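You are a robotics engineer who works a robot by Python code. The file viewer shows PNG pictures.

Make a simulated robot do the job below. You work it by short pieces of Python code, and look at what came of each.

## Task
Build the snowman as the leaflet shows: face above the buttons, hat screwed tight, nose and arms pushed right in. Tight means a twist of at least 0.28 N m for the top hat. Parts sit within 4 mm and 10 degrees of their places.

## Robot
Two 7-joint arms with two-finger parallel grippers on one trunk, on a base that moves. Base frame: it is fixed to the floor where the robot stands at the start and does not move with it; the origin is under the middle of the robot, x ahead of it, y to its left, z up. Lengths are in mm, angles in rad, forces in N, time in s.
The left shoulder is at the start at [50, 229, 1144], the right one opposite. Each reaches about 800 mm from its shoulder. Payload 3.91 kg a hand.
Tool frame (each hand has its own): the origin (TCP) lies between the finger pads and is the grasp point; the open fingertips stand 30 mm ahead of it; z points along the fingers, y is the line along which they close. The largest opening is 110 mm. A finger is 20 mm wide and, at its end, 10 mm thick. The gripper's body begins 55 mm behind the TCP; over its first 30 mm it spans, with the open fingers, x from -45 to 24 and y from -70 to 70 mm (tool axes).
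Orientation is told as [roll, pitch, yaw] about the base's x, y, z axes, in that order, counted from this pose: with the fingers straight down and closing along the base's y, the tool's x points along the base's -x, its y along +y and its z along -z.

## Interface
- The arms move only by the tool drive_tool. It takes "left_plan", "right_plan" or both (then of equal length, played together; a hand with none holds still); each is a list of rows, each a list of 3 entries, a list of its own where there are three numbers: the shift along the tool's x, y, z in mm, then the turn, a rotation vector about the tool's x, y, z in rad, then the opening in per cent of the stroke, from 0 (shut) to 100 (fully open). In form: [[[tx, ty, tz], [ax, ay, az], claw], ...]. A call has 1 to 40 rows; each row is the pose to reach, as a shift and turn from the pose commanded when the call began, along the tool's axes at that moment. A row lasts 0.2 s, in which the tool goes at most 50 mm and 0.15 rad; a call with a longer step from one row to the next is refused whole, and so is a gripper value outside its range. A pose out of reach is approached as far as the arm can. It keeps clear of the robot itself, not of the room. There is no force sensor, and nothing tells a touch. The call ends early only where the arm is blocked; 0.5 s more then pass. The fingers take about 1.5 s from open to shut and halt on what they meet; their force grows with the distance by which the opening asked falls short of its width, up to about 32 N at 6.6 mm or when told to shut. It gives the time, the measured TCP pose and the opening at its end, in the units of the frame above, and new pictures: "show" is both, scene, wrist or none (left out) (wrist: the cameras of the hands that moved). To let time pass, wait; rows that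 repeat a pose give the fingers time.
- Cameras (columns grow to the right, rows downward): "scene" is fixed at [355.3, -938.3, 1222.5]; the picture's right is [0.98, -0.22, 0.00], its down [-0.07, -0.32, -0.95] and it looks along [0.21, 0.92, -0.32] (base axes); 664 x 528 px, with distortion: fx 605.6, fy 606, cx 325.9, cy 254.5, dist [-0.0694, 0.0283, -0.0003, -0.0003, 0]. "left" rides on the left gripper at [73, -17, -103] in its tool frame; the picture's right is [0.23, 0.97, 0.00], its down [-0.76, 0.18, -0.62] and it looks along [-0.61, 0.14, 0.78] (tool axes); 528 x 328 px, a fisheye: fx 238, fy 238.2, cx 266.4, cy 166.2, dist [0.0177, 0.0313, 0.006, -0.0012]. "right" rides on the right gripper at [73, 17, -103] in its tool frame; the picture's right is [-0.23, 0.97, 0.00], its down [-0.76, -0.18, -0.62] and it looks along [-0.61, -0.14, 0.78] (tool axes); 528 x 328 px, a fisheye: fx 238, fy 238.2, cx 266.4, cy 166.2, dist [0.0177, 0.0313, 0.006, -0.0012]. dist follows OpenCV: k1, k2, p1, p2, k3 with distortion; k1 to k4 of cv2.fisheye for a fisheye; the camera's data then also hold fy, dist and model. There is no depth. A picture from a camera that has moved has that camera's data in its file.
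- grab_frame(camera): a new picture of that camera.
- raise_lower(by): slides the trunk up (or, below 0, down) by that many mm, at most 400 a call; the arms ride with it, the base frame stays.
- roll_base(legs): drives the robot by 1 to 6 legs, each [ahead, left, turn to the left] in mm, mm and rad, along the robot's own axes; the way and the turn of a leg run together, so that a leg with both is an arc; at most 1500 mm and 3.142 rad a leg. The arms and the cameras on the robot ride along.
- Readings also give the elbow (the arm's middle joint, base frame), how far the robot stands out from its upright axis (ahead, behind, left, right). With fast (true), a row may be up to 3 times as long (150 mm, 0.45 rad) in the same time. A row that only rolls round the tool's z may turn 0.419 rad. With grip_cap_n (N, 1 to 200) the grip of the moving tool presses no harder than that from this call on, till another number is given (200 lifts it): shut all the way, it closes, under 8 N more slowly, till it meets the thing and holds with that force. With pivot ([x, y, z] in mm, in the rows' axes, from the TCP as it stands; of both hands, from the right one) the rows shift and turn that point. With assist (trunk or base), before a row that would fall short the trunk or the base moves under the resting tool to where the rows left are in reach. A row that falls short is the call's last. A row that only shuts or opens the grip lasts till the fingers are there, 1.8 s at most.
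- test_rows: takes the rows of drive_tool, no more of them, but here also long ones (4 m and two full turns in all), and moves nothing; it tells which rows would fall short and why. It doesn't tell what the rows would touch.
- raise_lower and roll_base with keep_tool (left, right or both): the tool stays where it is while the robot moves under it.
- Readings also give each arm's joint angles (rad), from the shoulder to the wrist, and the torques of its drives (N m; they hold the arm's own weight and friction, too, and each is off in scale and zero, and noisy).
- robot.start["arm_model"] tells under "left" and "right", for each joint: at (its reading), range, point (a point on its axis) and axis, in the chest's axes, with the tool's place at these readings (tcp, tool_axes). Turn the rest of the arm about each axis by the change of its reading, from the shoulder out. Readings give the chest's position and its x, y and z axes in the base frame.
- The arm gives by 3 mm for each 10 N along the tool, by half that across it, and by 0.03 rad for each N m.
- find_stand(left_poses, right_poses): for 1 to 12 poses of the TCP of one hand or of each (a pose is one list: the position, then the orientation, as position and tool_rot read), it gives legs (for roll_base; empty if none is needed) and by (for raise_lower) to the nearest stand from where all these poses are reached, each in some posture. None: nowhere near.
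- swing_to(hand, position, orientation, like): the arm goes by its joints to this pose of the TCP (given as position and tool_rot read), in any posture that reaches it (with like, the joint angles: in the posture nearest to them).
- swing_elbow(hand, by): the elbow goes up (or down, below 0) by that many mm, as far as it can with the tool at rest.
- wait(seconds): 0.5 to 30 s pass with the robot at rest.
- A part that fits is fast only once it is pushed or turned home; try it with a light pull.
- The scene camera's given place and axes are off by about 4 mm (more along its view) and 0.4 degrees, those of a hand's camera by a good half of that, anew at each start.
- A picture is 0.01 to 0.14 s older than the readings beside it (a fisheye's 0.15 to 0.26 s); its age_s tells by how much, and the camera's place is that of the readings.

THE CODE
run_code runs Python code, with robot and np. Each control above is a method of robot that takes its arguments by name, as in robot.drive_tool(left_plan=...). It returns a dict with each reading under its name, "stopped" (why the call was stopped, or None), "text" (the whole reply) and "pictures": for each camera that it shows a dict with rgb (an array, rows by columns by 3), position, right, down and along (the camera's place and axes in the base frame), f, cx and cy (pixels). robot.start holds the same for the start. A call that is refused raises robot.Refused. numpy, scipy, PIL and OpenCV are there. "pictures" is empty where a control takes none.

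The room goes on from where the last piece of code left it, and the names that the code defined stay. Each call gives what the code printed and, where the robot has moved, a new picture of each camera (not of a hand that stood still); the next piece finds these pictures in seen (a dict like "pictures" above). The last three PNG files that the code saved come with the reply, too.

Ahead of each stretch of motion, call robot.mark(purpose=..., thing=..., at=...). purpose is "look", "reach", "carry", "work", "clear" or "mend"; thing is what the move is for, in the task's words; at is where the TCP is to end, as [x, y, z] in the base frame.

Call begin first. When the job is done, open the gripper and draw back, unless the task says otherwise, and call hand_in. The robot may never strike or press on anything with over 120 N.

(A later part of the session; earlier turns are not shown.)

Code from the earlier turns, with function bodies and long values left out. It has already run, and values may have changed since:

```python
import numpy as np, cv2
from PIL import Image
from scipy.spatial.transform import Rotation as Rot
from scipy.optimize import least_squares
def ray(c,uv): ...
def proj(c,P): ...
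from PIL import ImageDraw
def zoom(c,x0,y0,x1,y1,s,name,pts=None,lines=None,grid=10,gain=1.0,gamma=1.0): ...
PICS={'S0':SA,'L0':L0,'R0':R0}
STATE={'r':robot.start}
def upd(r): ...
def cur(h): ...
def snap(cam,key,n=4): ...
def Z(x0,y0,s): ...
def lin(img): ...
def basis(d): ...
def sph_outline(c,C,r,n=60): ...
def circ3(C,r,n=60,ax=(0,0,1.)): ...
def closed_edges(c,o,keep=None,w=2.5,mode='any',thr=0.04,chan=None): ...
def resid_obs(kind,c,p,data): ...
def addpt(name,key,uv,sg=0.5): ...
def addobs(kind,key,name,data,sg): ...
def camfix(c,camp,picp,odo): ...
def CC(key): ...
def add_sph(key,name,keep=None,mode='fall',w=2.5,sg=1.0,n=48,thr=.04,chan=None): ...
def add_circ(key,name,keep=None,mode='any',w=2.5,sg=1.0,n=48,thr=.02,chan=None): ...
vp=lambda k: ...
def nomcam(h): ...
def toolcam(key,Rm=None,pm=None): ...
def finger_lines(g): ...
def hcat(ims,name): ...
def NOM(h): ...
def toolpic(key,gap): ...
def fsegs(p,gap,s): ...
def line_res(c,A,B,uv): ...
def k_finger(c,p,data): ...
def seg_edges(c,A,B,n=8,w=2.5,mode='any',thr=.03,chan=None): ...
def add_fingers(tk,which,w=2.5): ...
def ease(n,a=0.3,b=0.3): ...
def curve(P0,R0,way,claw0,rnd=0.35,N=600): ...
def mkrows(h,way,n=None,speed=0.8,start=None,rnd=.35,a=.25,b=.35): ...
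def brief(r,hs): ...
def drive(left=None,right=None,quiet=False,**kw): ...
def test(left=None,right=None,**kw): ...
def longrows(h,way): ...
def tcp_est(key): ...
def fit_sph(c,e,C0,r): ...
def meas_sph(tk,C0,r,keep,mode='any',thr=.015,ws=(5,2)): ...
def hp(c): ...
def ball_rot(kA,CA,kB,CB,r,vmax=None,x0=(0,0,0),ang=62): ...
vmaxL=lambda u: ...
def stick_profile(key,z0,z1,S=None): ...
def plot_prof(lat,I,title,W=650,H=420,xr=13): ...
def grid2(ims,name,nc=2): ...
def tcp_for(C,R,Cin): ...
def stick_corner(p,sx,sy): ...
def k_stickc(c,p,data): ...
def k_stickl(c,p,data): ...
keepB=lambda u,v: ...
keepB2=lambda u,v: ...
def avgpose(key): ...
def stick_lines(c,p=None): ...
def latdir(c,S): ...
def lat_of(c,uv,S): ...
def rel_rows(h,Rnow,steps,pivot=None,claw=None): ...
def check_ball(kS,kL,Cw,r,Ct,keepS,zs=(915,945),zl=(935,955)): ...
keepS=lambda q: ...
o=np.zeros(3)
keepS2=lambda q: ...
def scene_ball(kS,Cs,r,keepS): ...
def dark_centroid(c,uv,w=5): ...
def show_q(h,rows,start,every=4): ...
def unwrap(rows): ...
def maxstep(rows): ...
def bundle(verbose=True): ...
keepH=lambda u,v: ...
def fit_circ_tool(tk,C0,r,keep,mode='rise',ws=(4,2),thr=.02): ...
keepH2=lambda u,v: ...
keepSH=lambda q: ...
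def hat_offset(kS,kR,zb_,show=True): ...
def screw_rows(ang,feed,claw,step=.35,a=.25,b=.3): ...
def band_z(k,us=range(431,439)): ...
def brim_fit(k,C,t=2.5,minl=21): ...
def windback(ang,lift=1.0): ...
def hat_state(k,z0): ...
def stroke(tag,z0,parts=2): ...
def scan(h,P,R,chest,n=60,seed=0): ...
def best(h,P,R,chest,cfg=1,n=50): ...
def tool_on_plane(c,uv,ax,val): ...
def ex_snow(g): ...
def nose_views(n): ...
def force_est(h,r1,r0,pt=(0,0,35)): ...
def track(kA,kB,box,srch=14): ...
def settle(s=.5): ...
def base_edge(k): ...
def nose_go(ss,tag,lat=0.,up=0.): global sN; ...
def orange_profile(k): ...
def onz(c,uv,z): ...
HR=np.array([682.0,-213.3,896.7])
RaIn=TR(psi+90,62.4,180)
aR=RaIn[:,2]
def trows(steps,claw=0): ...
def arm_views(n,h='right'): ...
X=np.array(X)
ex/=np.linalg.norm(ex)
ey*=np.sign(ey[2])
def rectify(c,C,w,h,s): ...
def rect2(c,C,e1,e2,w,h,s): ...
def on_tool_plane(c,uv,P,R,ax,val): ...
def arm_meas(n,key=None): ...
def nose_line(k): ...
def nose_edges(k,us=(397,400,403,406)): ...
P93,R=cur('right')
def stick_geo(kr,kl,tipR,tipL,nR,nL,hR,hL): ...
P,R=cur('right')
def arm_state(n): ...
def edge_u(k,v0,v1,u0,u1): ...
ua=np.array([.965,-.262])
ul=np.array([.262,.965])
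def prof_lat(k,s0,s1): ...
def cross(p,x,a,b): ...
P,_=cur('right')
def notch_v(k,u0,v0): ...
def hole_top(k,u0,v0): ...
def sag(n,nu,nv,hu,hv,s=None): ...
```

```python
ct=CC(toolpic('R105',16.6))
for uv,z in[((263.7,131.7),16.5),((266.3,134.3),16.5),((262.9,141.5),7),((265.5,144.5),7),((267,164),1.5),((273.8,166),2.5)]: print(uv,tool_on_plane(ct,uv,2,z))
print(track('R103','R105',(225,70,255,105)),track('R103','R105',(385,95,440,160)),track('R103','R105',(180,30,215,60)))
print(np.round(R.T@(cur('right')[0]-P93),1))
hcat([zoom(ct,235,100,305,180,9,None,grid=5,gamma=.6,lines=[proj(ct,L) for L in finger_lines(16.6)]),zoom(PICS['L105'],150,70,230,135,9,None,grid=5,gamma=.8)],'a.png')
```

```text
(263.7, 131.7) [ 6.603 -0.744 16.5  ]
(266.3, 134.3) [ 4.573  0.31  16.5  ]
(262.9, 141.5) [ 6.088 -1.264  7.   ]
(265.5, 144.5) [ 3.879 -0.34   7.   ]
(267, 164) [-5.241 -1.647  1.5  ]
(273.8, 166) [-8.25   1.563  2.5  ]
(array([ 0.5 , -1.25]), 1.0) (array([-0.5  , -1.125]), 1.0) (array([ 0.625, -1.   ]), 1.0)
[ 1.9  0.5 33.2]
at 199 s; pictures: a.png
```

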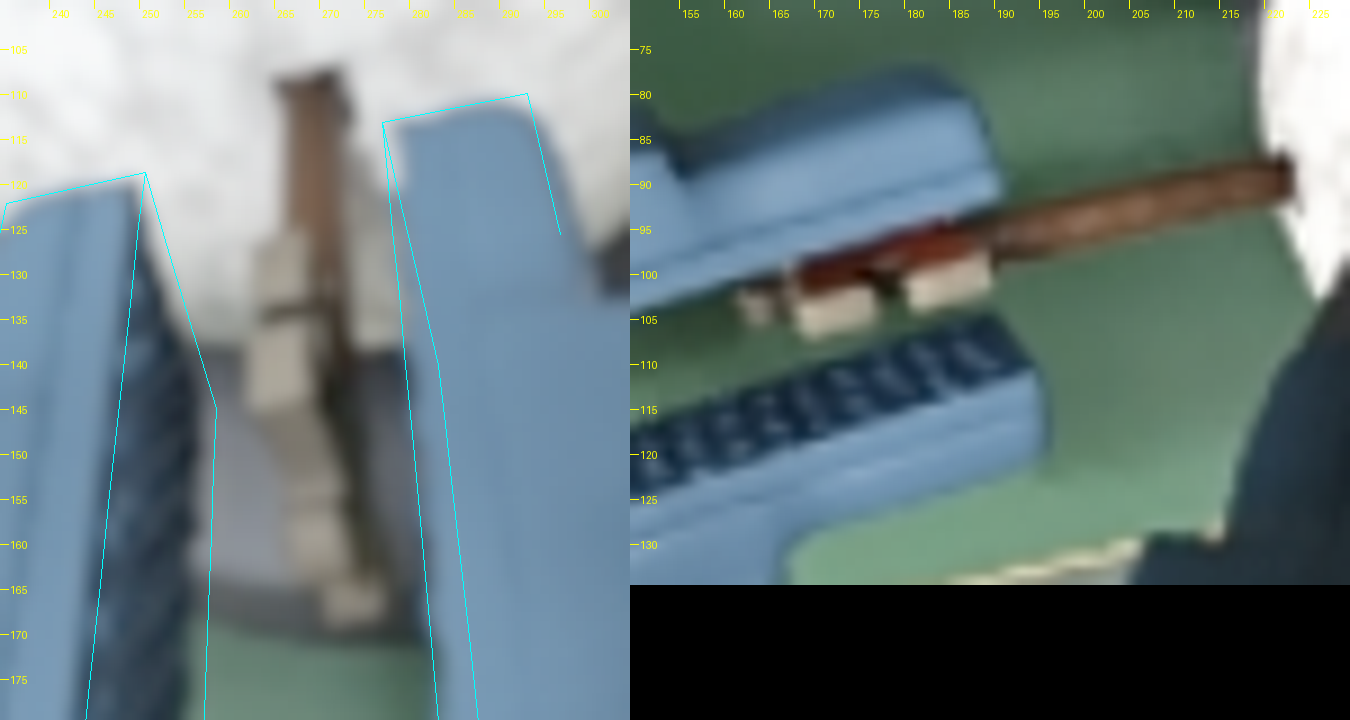

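```python
P,R=cur('right')
robot.mark(purpose='mend',thing='arm',at=[float(x) for x in P-aR*33])
drive(right=trows([(-2,.2,-1,10),(-2.5,.2,-1.5,0)]),quiet=True)
piv=[1.1,0,74.]
drive(right=rel_rows('right',R,[(-aR*s,R[:,1]*-.028*a,0) for s,a in((1,.6),(5,1),(13,1),(22,1),(29,1),(32,1))],pivot=piv),quiet=True)
settle(); FREE=STATE['r']; P93,R=cur('right')
print(FREE['right_finger_gap'],P93,FREE['right_tool_rot'])
snap('left','L106',n=8); snap('right','R106',n=6); cl=CC('L106'); cr=CC('R106')
hcat([zoom(cl,130,80,230,125,9,None,grid=5,gamma=.8),zoom(cr,252,82,285,145,14,None,grid=2,gamma=.6)],'a.png')
```

```text
4.7 [ 664.9 -293.5  945.3] [0.009, 1.026, -1.762]
at 202 s; pictures: scene, right, a.png
```

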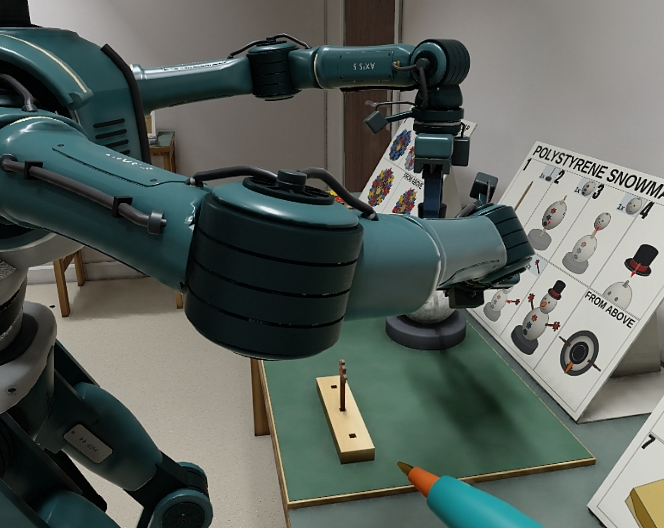

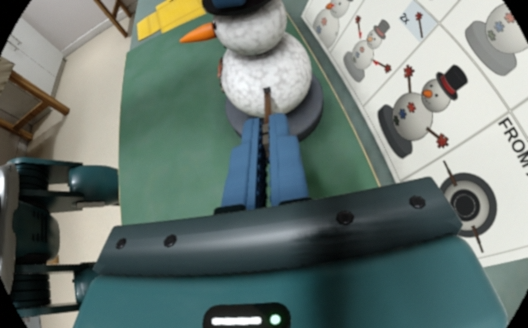

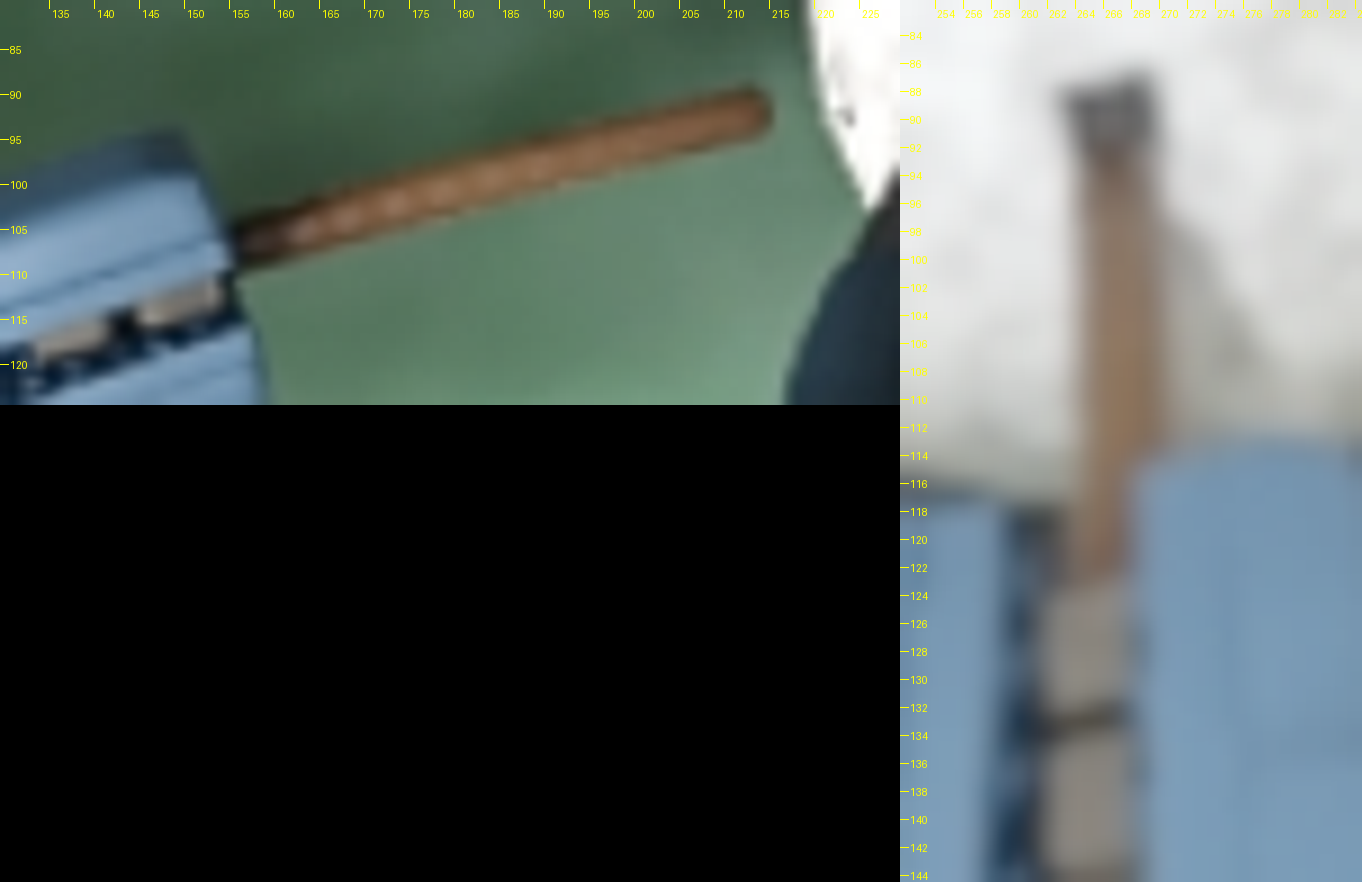

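```python
T6,H6,d6=stick_geo('R106','L106',(266.9,94.3),(215.3,91.4),(264.3,133.0),(143.2,115.2),(266.7,90.1),(222.9,89.5))
print(RaIn.T@(H6-T6))
```

```text
tip [ 1.552 -0.244 87.969] notch [ 5.178 -0.868 18.178] hole [ 2.527 -0.28  95.454] len 70.0 az,el -102.1 26.3 hole-tip [ 0.975 -0.035  7.485]
[ 0.504 -0.027  7.531]
at 202 s; pictures: none, as the robot has not moved
```

```python
P,R=cur('right'); TIP=np.array([1.4,0,88.5])
robot.mark(purpose='work',thing='arm',at=[float(x) for x in P+aR*36])
cor=RaIn@[.4,0,0]
drive(right=rel_rows('right',R,[(cor*a+aR*s,R[:,1]*-.015*a,0) for a,s in((.6,1.2),(1,3.6),(1,7),(1,10.5))],pivot=TIP),quiet=True); sA=10.5
f=arm_state(107)
if abs(f[2])<3.5:
    drive(right=rel_rows('right',R,[(aR*s,o,0) for s in(2.5,7,12.5,18,22,24.5,26,27)]),quiet=True); sA+=27
    f=arm_state(108); print(track('L91','L108',(170,102,186,107),srch=6)); n=108
else: n=107
hcat([zoom(PICS[f'L{n}'],160,75,235,125,10,None,grid=5,gamma=.8),zoom(PICS[f'R{n}'],250,95,285,155,12,None,grid=5,gamma=.5)],'a.png')
```

```text
107 cmd 10.5 read [4.6 0.3 9.2] force [ 0.2 -0.1  4. ] body in L (array([0., 0.]), 1.0) [688.7, -172.6, 1007.7] 4.7
at 203 s; pictures: scene, right, a.png
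```

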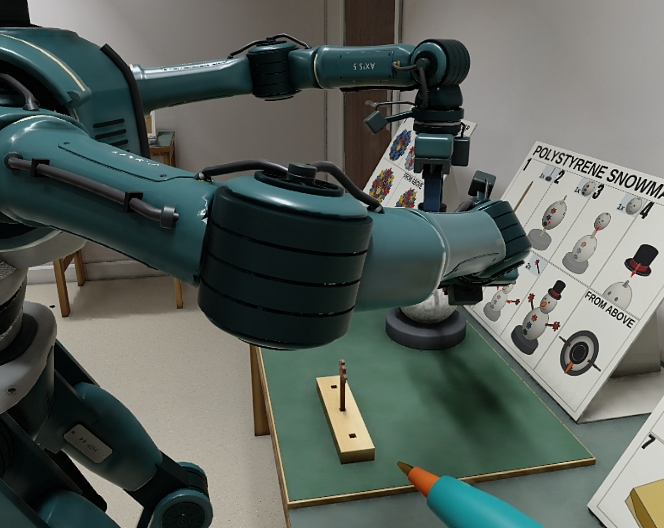

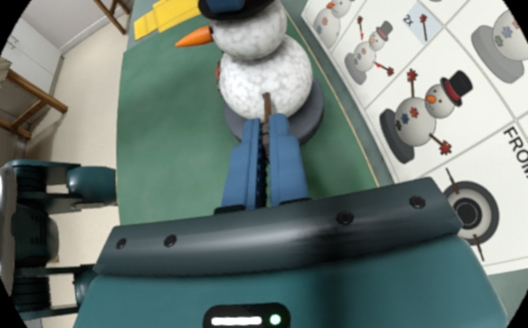

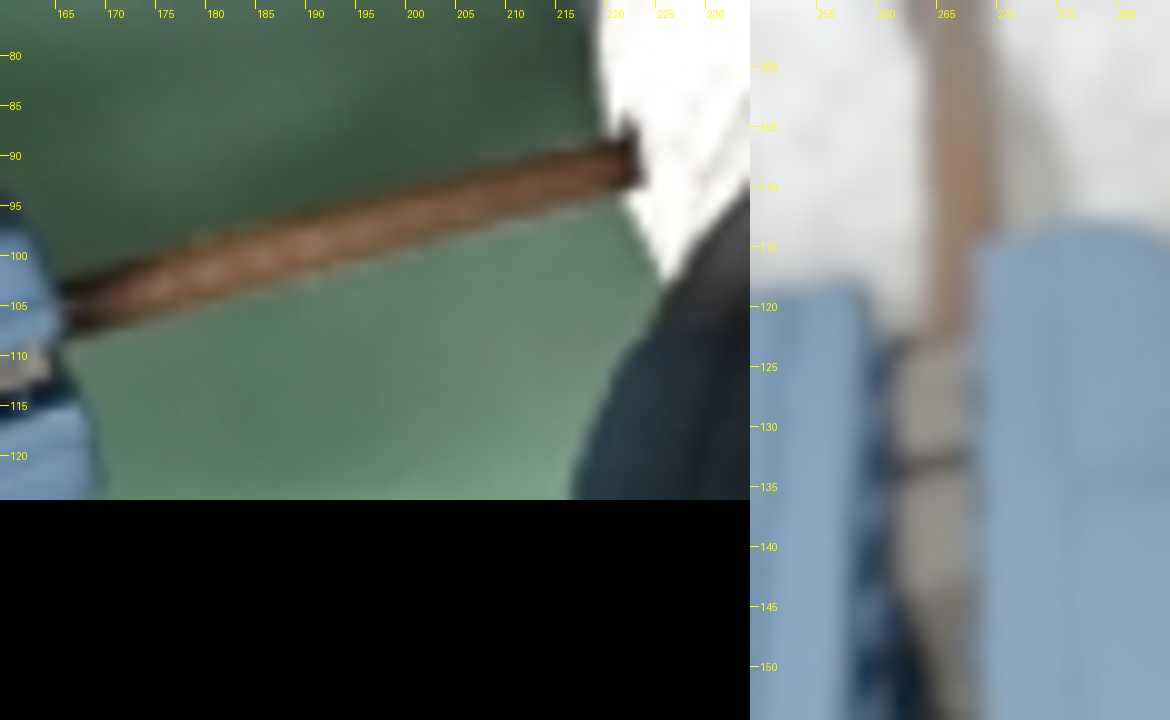

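```python
arm_views(107)
hcat([zoom(PICS['R107'],256,84,280,108,20,None,grid=2),zoom(PICS['R94'],256,84,280,108,20,None,grid=2),zoom(PICS['R80'],256,84,280,108,20,None,grid=2)],'b.png')
print(track('L106','L107',(133,109,155,121),srch=16))
```

```text
(array([10.25 , -1.125]), 0.98)
at 203 s; pictures: a.png, b.png
```

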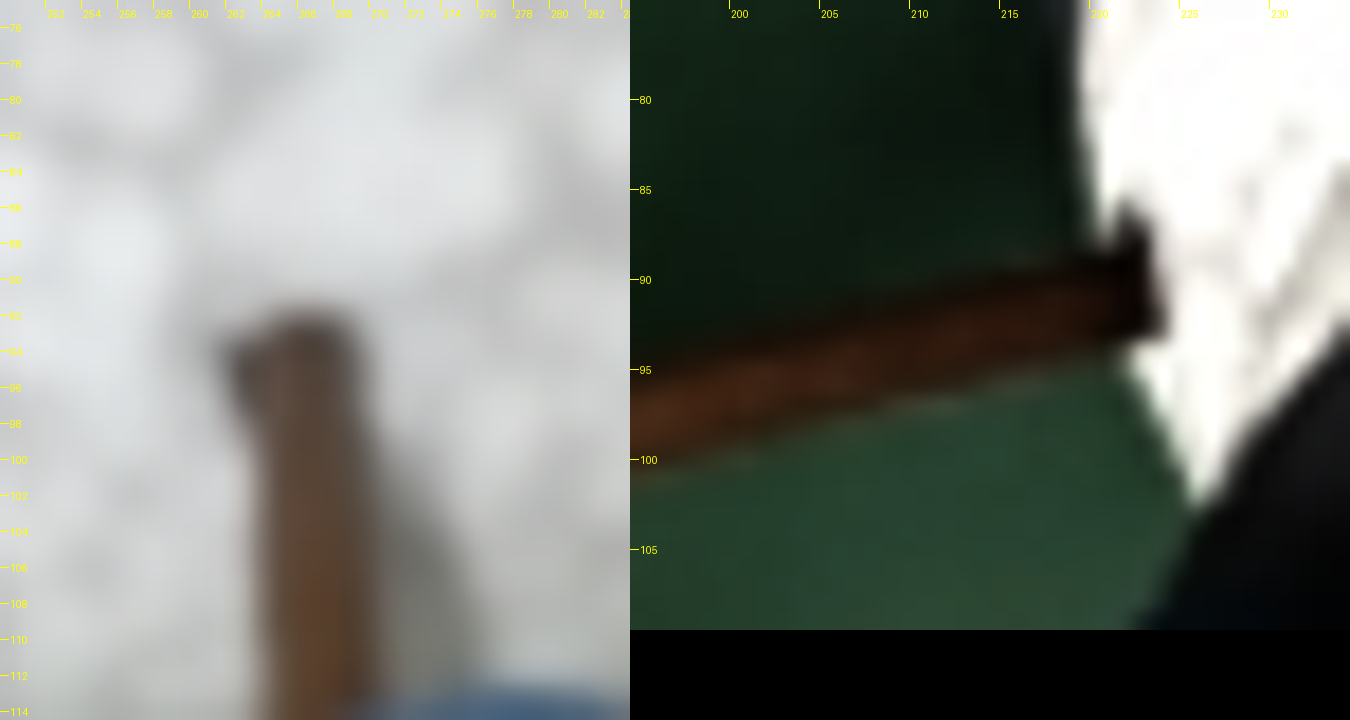

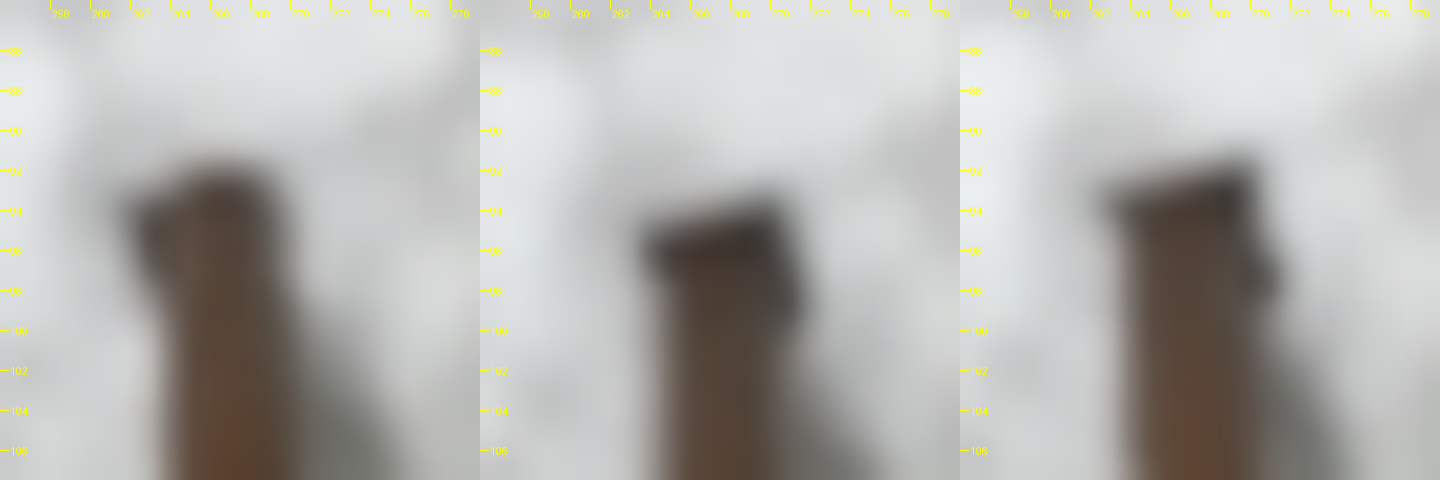

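```python
P,R=cur('right')
cor=RaIn@[-1.1,-1.0,0]
drive(right=rel_rows('right',R,[(cor*a+aR*s,o,0) for a,s in((.5,-1.8),(1,-1.8),(1,0),(1,2.5))]),quiet=True); sA+=2.5
f=arm_state(108); n=108
if abs(f[2])<3.0:
    drive(right=rel_rows('right',R,[(aR*s,o,0) for s in(2.5,7,12.5,17,20.5,22.5,23.7,24.5)]),quiet=True); sA+=24.5
    f=arm_state(109); print(track('L91','L109',(170,102,186,107),srch=6)); n=109
hcat([zoom(PICS[f'L{n}'],160,75,235,125,10,None,grid=5,gamma=.8),zoom(PICS[f'R{n}'],250,85,285,145,12,None,grid=5,gamma=.5)],'a.png')
```

```text
108 cmd 13.0 read [ 2.3 -1.2 13.6] force [ 0.3 -0.6 -0.5] body in L (array([0., 0.]), 1.0) [688.7, -172.6, 1007.8] 4.7
109 cmd 37.5 read [ 4.4 -1.8 34.3] force [0.1 0.1 8.2] body in L (array([0., 0.]), 1.0) [688.6, -172.6, 1007.7] 4.7
(array([-0.25,  0.  ]), 0.93)
at 206 s; pictures: scene, right, a.png
```

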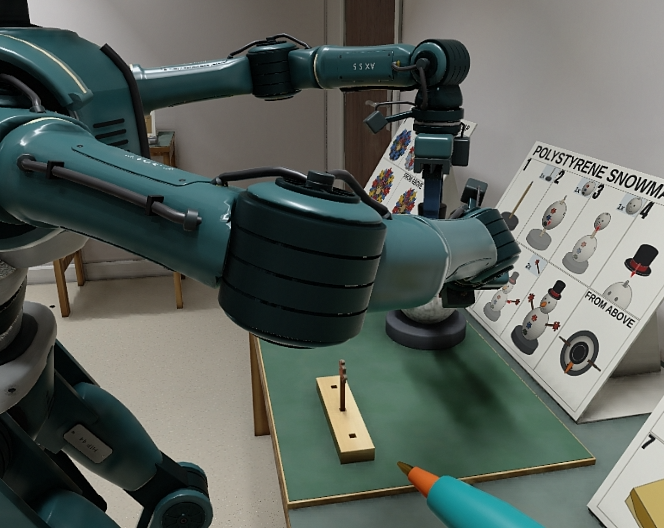

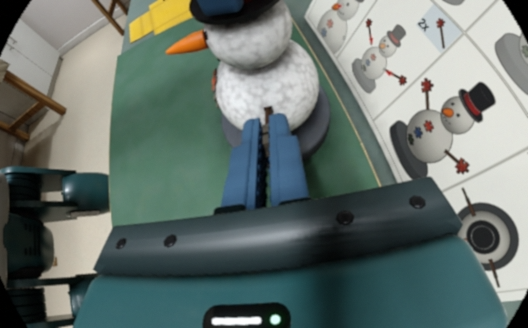

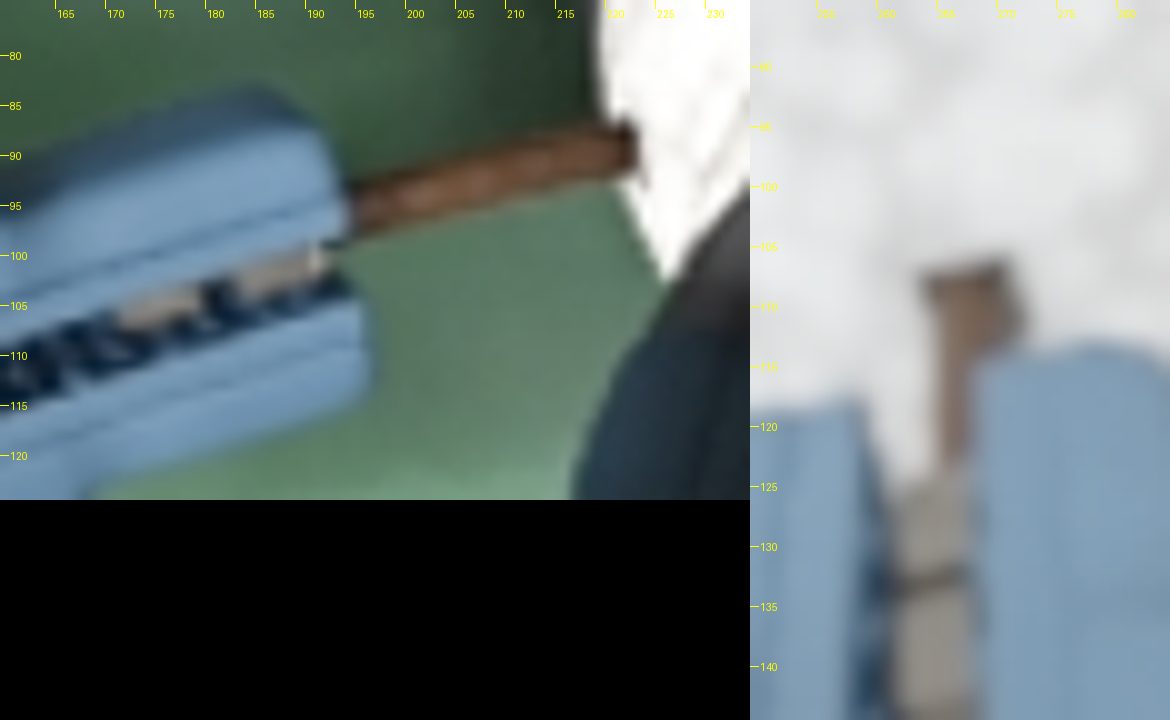

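```python
sag(109,264,133,268,107)
P,R=cur('right')
robot.mark(purpose='clear',thing='arm',at=[float(x) for x in P])
drive(right=rel_rows('right',R,[(-aR*1.2,o,0),(-aR*1.2,o,15)]),quiet=True)
settle()
snap('left','L110',n=10); snap('right','R110',n=10); print(STATE['r']['right_finger_gap'],STATE['r']['right_position'],STATE['r']['right_tool_rot'])
hcat([zoom(PICS['L110'],160,80,230,122,10,None,grid=5,gamma=.8),zoom(PICS['R110'],250,98,285,172,12,None,grid=5,gamma=.6)],'a.png')
print(track('L105','L110',(166,96,191,108),srch=6),track('L91','L110',(170,102,186,107),srch=6))
```

```text
109 notch v 133.31 hole top v 106.13 stand-out 41.7 notch height over the hole axis 7.97 side -2.74
16.7 [670.7, -259.5, 930.2] [0.013, 1.011, -1.76]
(array([ 2.25 , -0.375]), 0.93) (array([-0.25 ,  0.625]), 0.71)
at 207 s; pictures: scene, right, a.png
```

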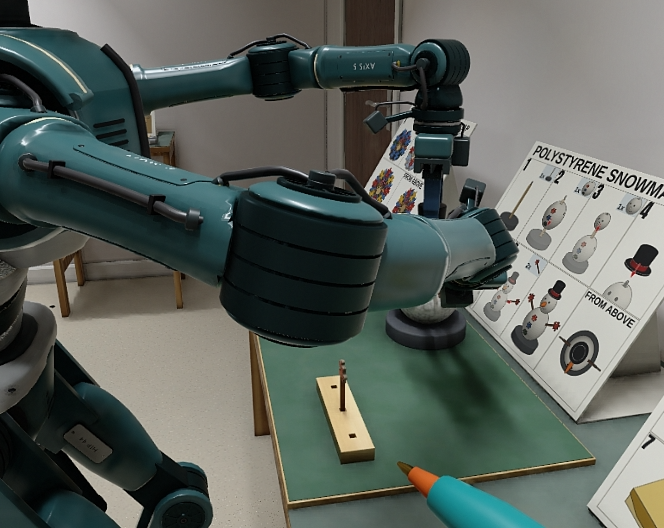

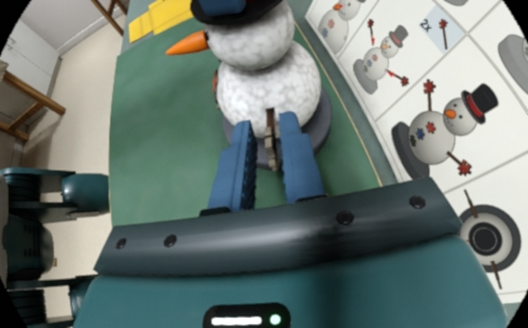

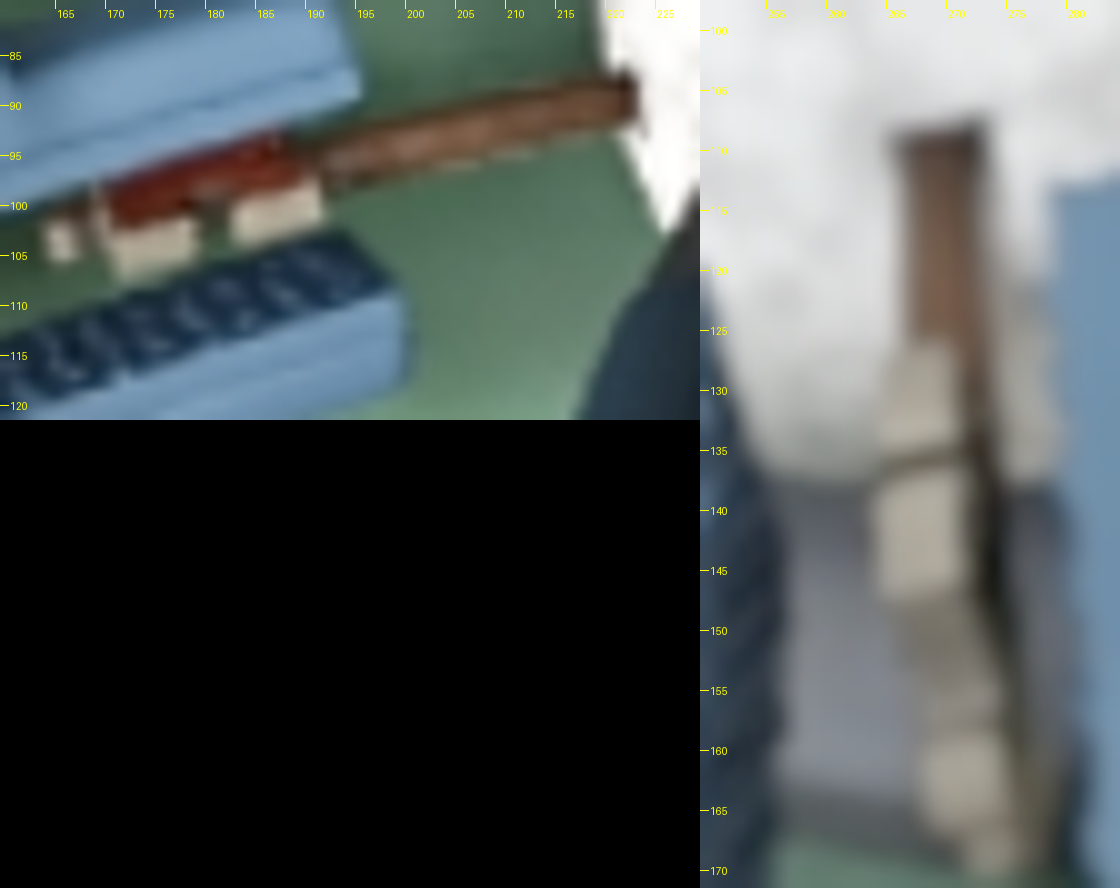

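```python
sag(105,266,134,269,108,s=43.6); sag(110,268,136,269,108,s=41.7)
ct=CC(toolpic('R110',16.7))
for uv,z in[((267.6,136),15.),((267.7,147.3),5.5),((271.5,166.5),3.5)]: print(uv,tool_on_plane(ct,uv,2,z))
hcat([zoom(PICS[k],255,100,285,178,11,None,grid=5,gamma=.6) for k in('R105','R109','R110')],'a.png')
hcat([zoom(PICS[k],158,88,198,114,11,None,grid=5,gamma=.7) for k in('L105','L109','L110')],'b.png')
```

```text
105 notch v 134.29 hole top v 107.21 stand-out 43.6 notch height over the hole axis 7.4 side -1.79
110 notch v 136.01 hole top v 107.77 stand-out 41.7 notch height over the hole axis 7.49 side -1.11
(267.6, 136) [ 4.17   0.972 15.   ]
(267.7, 147.3) [2.796 0.627 5.5  ]
(271.5, 166.5) [-9.082  0.087  3.5  ]
at 207 s; pictures: a.png, b.png
```

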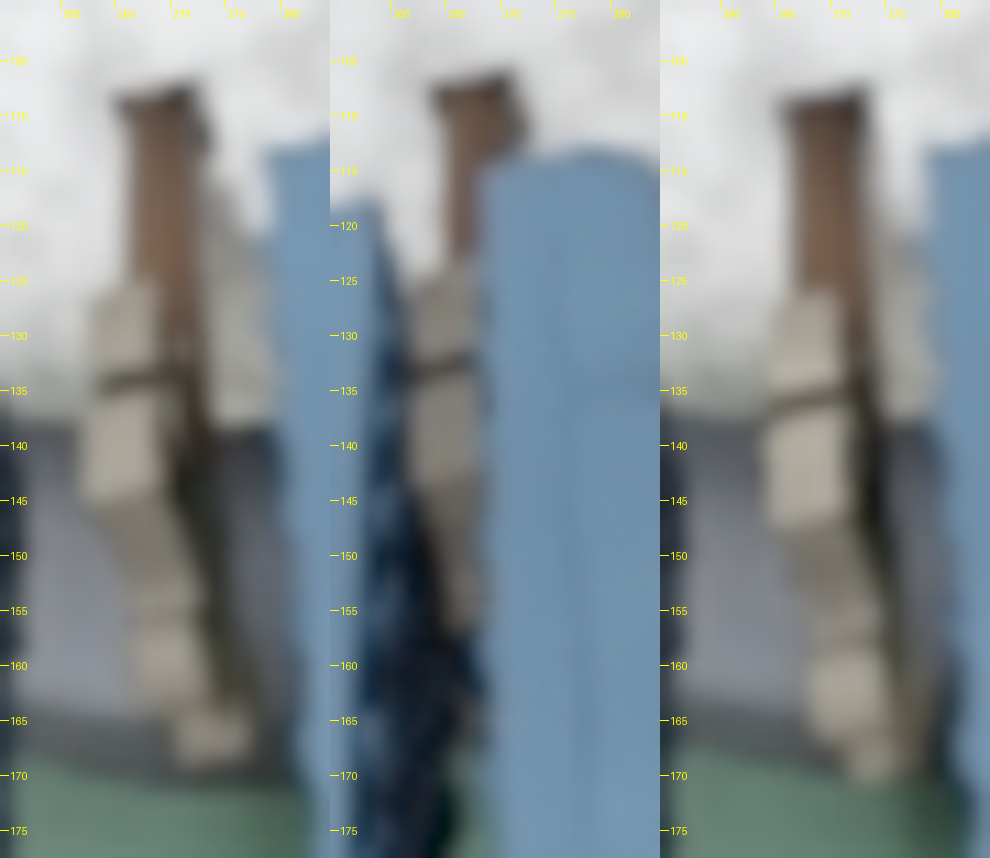

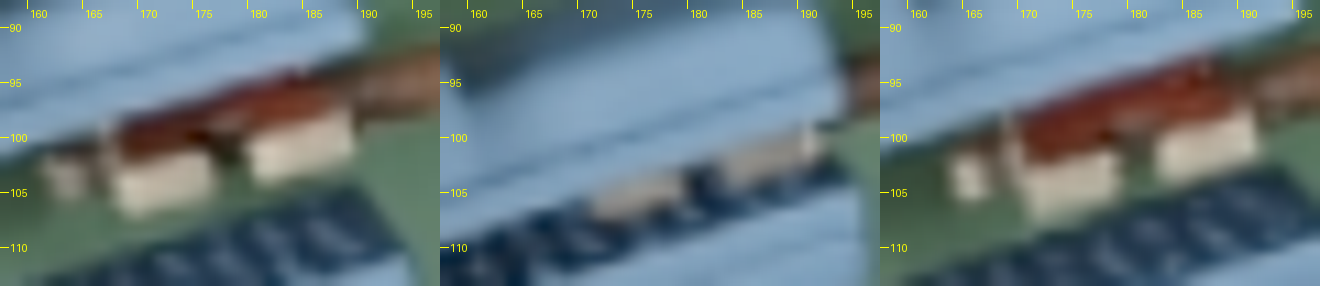

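```python
cl=CC('L110'); c78=CC('L79')
hcat([zoom(PICS['L79'],300,74,322,96,22,None,grid=2,gamma=1.0),zoom(PICS['L106'],212,78,234,100,22,None,grid=2,gamma=2.5),zoom(PICS['L110'],158,90,196,112,16,None,grid=2,gamma=.8)],'a.png')
hL=dark_centroid(PICS['L110'],(310,85),5); print(hL)
def solve_s(c,hRp,hLp,pts,el=27.5,r=47.15):
    def dirs(az): return [np.array([np.cos(np.radians(a))*np.cos(np.radians(el)),np.sin(np.radians(a))*np.cos(np.radians(el)),np.sin(np.radians(el))]) for a in(az,az+180)]
    s=least_squares(lambda x:np.r_[proj(c,x[:3]+r*dirs(x[3])[0])-hRp,proj(c,x[:3]+r*dirs(x[3])[1])-hLp],[690,-172,875,-101.4]); C=s.x[:3]; u=dirs(s.x[3])[0]
    lat=np.cross([0,0,1],u); lat/=np.linalg.norm(lat); pp=np.cross(u,lat); print('C',C,'az',s.x[3])
    for nm,uv,h in pts:
        q=least_squares(lambda x:proj(c,C+x[0]*u+x[1]*lat+h*pp)-uv,[80,0]).x; print(nm,np.round(q,1))
    return C
C=solve_s(cl,(222.9,89.5),hL,[('near',(191.7,100.4),8),('notch',(180.8,103.2),8),('far',(170.6,105.6),8),('knob end',(163.7,104.2),0)])
zoom(cl,205,20,325,130,8,'b.png',lines=[sph_outline(cl,C,47.3,120)])
```

```text
[313.257  85.288]
C [ 687.377 -169.709  879.761] az -101.24986848259005
near [78.8 -0.4]
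notch [88.6 -0.6]
far [97.7 -1.2]
knob end [102.9  -1.4]
at 207 s; pictures: a.png, b.png
```

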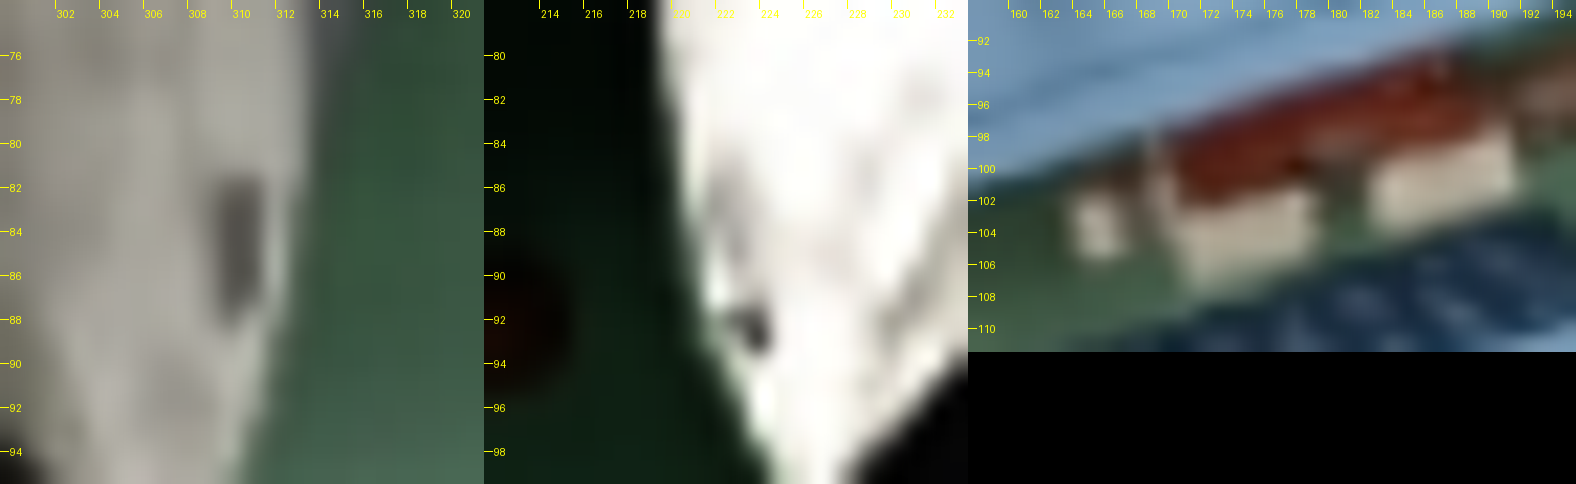

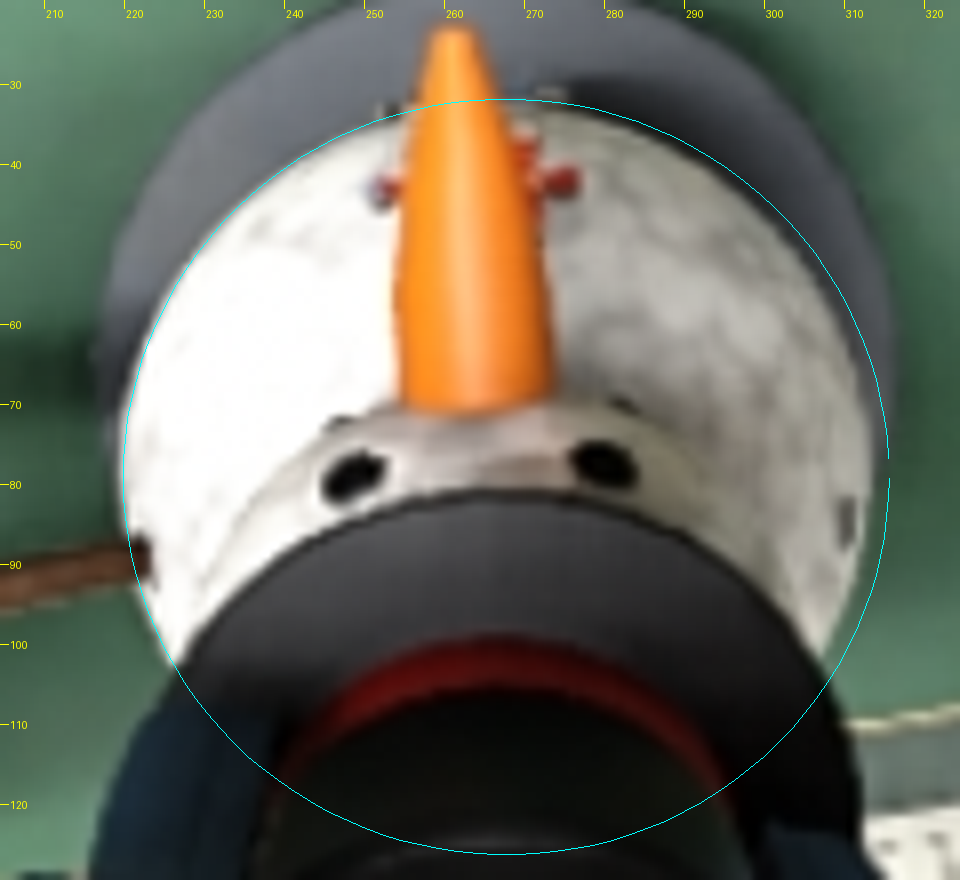

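```python
C=solve_s(cl,(222.9,89.5),(310.3,84.9),[('near',(191.7,100.4),8),('notch',(180.8,103.2),8),('far',(170.6,105.6),8),('knob end',(163.7,104.2),0)])
zoom(cl,205,20,325,130,6,'b.png',lines=[sph_outline(cl,C,47.3,120)])
# sharper leaflet: stack several hand pictures, each aligned on the leaflet's plane
keys=['R78','R79','R80','R87b','R88b','R93','R105','R106','R110']
Cf=X[2]+ey*2+ex*8
def stack(keys,C0,w,h,s):
    ref=None; acc=[]
    for k in keys:
        im=rectify(CC(k),C0,w,h,s).astype(np.float32); g=im.mean(2)
        if ref is None: ref=g; acc.append(im); continue
        W=np.eye(2,3,dtype=np.float32)
        try:
            _,W=cv2.findTransformECC(cv2.GaussianBlur(ref,(0,0),6),cv2.GaussianBlur(g,(0,0),6),W,cv2.MOTION_TRANSLATION); _,W=cv2.findTransformECC(ref,g,W,cv2.MOTION_AFFINE)
            acc.append(cv2.warpAffine(im,W,g.shape[::-1],flags=cv2.INTER_CUBIC+cv2.WARP_INVERSE_MAP,borderMode=cv2.BORDER_REPLICATE))
        except Exception as e: print(k,'skip')
    return np.mean(acc,0)
im=stack(keys[::-1],Cf,104,66,13)
sh=np.clip(im+1.2*(im-cv2.GaussianBlur(im,(0,0),11)),0,255).astype(np.uint8); I=Image.fromarray(sh); d=ImageDraw.Draw(I)
for x in range(0,I.width,100): d.line([x,0,x,10],fill=(0,0,255)); d.text((x+2,10),str(x),fill=(0,0,255))
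for y in range(0,I.height,100): d.line([0,y,10,y],fill=(0,0,255)); d.text((12,y),str(y),fill=(0,0,255))
I.save('a.png'); LEAF=im
```

```text
C [ 689.349 -171.631  872.518] az -100.95846270050764
near [79.8 -0.4]
notch [90.  -0.7]
far [99.4 -1.3]
knob end [104.9  -1.7]
at 207 s; pictures: b.png, a.png
```

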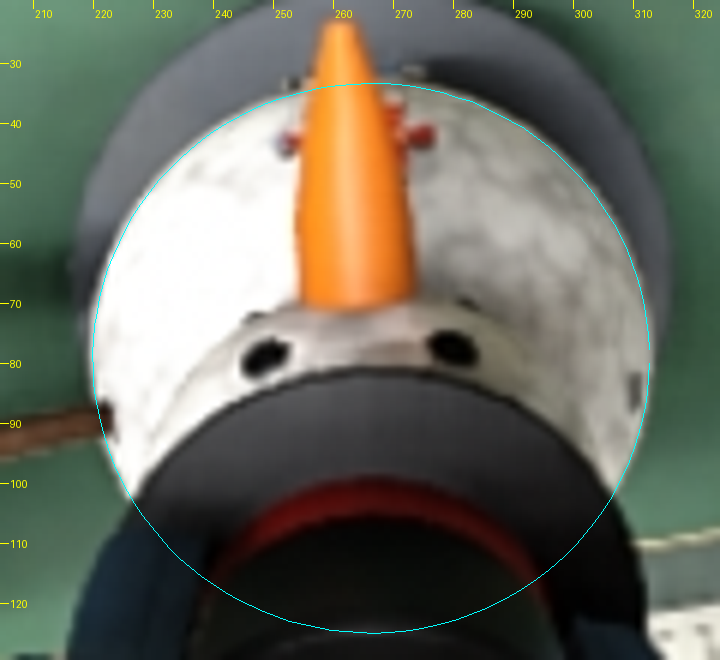

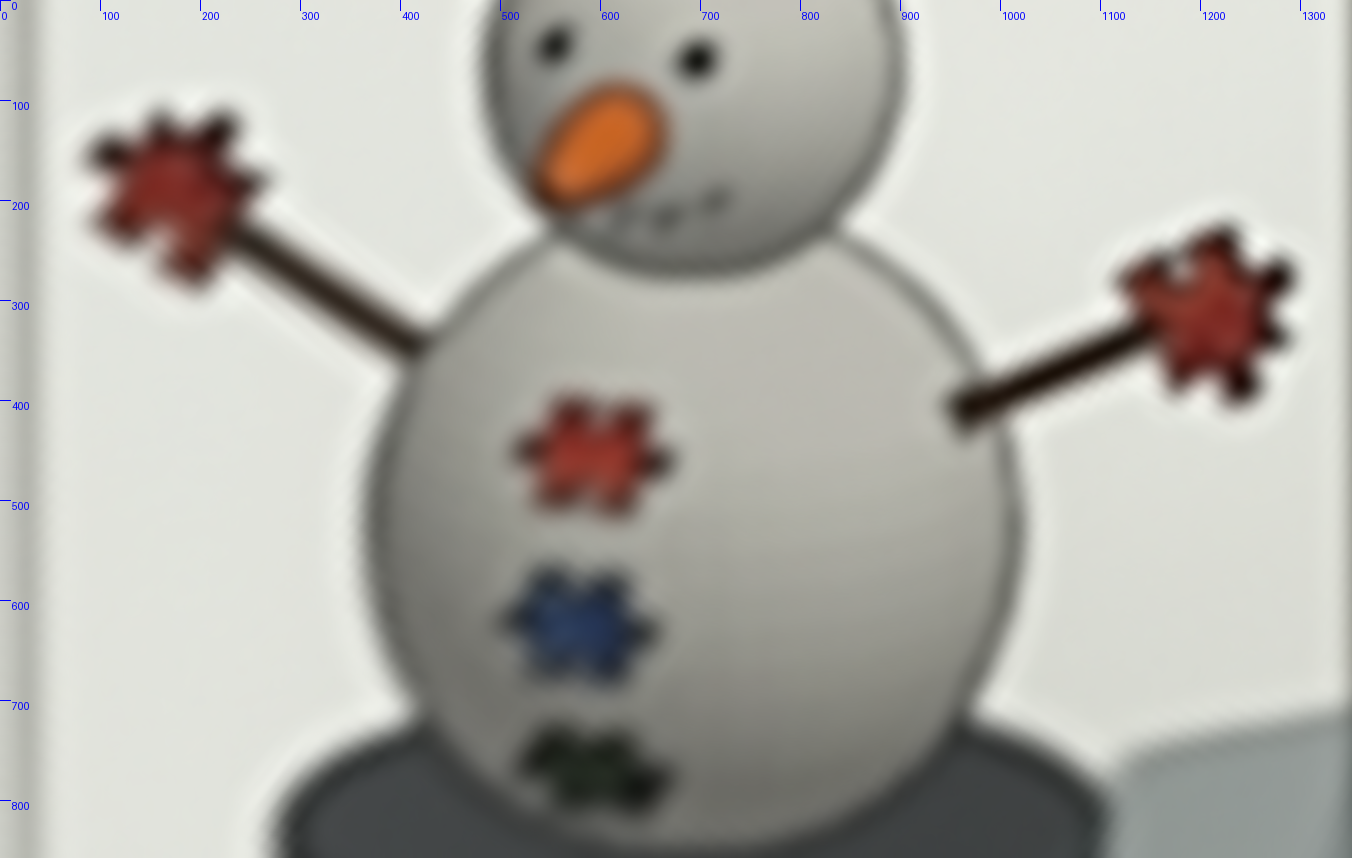

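```python
def plate_s(k):
    I=lin(PICS[k]['rgb']).astype(np.float32); m=np.clip(I[...,0]-.55*I[...,2],0,None)*(I[...,1]>.6*I[...,0])
    S,Lr=np.meshgrid(np.arange(-20,16,.1),np.arange(-5,5,.25)); uv=np.array([181.5,103.8])+S[...,None]*ua+Lr[...,None]*ul
    M=cv2.remap(m.astype(np.float32),uv[...,0].astype(np.float32),uv[...,1].astype(np.float32),cv2.INTER_LINEAR)
    l0=(M.sum(1)**2*Lr[:,0]).sum()/(M.sum(1)**2).sum(); p=M[np.abs(Lr[:,0]-l0)<1.8].mean(0); x=S[0]; t=.5*np.percentile(p[p>.3*p.max()],60)
    i=np.nonzero((p[:-1]>t)!=(p[1:]>t))[0]; return np.round(x[i]+.1*(t-p[i])/(p[i+1]-p[i]),2),round(l0,2)
Fz={'88b':10,89:6,90:13.8,91:2.7,95:.8,96:4.4,97:8.3,98:15.5,99:17.8,100:7.1,101:3.5,102:0,103:-.7,105:0,109:8.2,110:0}
for n,f in Fz.items():
    e,l=plate_s(f'L{n}'); print(n,'F',f,e,'mean',np.round(e[-4:].mean(),2),'first three',np.round(e[-4:-1].mean(),2),'across',l)
```

```text
88b F 10 [-11.64  -2.94   0.53] mean -4.68 first three -7.29 across -0.61
89 F 6 [-10.46  -1.88   1.95] mean -3.46 first three -6.17 across -0.09
90 F 13.8 [-10.25  -1.84   1.92] mean -3.39 first three -6.04 across 0.0
91 F 2.7 [-10.36  -1.91   1.73] mean -3.51 first three -6.14 across -0.5
95 F 0.8 [-13.16  -4.46  -0.59] mean -6.07 first three -8.81 across 0.35
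96 F 4.4 [-10.81  -2.19   1.25] mean -3.92 first three -6.5 across 0.35
97 F 8.3 [-10.19  -1.44   2.27] mean -3.12 first three -5.82 across 0.24
98 F 15.5 [-10.09  -1.41   2.32] mean -3.06 first three -5.75 across 0.99
99 F 17.8 [-10.4   -1.91   2.32] mean -3.33 first three -6.16 across 1.05
100 F 7.1 [-10.26  -1.85   1.97  11.97  13.82] mean 6.48 first three 4.03 across 0.44
101 F 3.5 [-9.85 -1.66  2.35 11.7 ] mean 0.63 first three -3.05 across -0.56
102 F 0 [-9.88 -1.69  2.26 11.77] mean 0.61 first three -3.1 across -0.91
103 F -0.7 [-12.    -3.24   0.32   9.88  14.13] mean 5.27 first three 2.32 across -1.03
105 F 0 [-13.76  -4.2   -1.02   9.3   15.47] mean 4.89 first three 1.36 across -2.05
109 F 8.2 [-10.2   -1.96   1.67  12.06  13.11] mean 6.22 first three 3.92 across -0.85
110 F 0 [-15.66 -14.82 -11.59  -1.62   1.24  11.54] mean -0.11 first three -3.99 across -1.79
at 207 s; pictures: none, as the robot has not moved
```

```python
P,R=cur('right')
robot.mark(purpose='work',thing='arm',at=[float(x) for x in P-aR*5])
c0=4.6
drive(right=rel_rows('right',R,[(R[:,1]*.4-aR*1.5,o,9),(R[:,1]*.4-aR*2.5,o,c0),(R[:,1]*.4-aR*2.5,o,c0)]),quiet=True)
settle(); FREE=STATE['r']; P93=cur('right')[0]; sA=0
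f=arm_state(111); print(plate_s('L111')); sag(111,265,134,268,107)
hcat([zoom(PICS[k],158,84,204,118,10,None,grid=5,gamma=.7) for k in('L109','L110','L111')],'b.png')
```

```text
111 cmd 0 read [0. 0. 0.] force [0. 0. 0.] body in L (array([0., 0.]), 1.0) [688.6, -172.6, 1007.8] 5.5
(array([-12.65,  -4.26,  -0.64,   9.17,  12.13]), np.float64(-1.13))
111 notch v 134.93 hole top v 106.0 stand-out 43.5 notch height over the hole axis 7.87 side -2.19
at 208 s; pictures: scene, right, b.png
```

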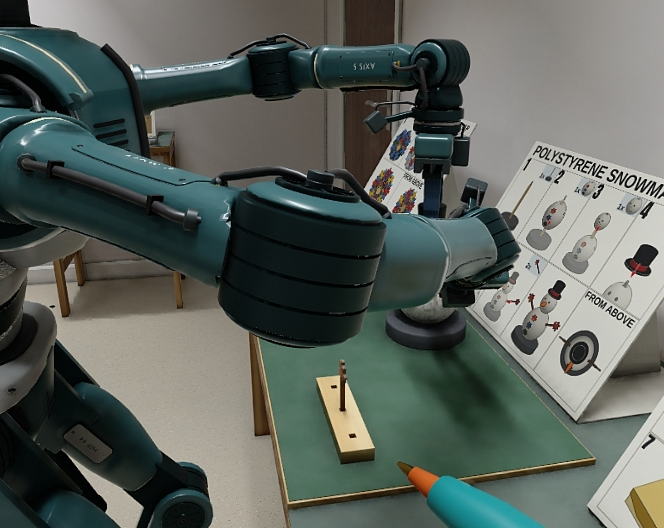

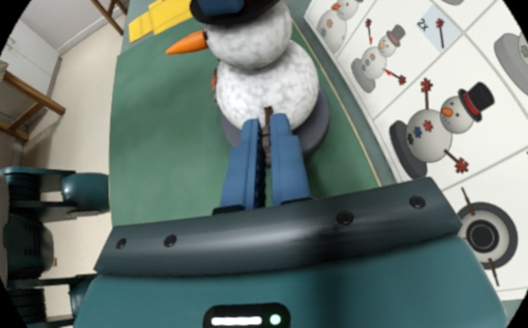

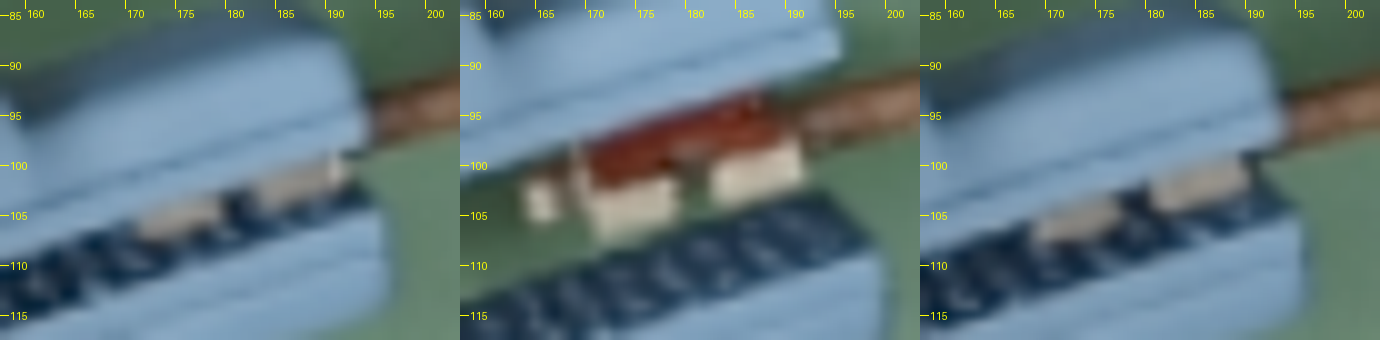

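```python
P,R=cur('right')
K=P+R@[-6.6,.3,.7]
Pk=K-aR*(30+4)
robot.mark(purpose='mend',thing='arm',at=[float(x) for x in Pk])
dR=Rot.from_matrix(RaIn@R.T).as_rotvec(); D=Pk-P; print(R.T@D,R.T@dR)
Dl=D-aR*(D@aR)
rows=rel_rows('right',R,[(o,o,13)]+[(aR*(D@aR)*a+Dl*b,dR*b,13) for a,b in((.12,.1),(.4,.4),(.72,.75),(.93,1),(1,1))]+[(D,dR,0)])
drive(right=rows)
settle(); FREE=STATE['r']; P93,R=cur('right'); sA=0
snap('left','L112',n=6); snap('right','R112',n=6)
hcat([zoom(PICS['L112'],130,80,230,130,8,None,grid=5,gamma=.8),zoom(PICS['R112'],245,85,290,140,11,None,grid=5,gamma=.6)],'a.png')
```

```text
[ -9.251   0.42  -33.196] [0.004 0.078 0.006]
t 210.8 stopped None chest [148.6, -172.8, 1143.2]
right [662.9, -296.0, 941.5] [-0.014, 1.088, -1.779] gap 0.0 
  q [1.328, 0.915, -1.593, 1.609, -0.672, 0.682, -1.285] tq [12.5, 1.93, 6.47, 0.91, 0.44, -0.29, 0.02] elbow [392.1, -636.0, 1092.0]
at 211 s; pictures: scene, right, a.png
```

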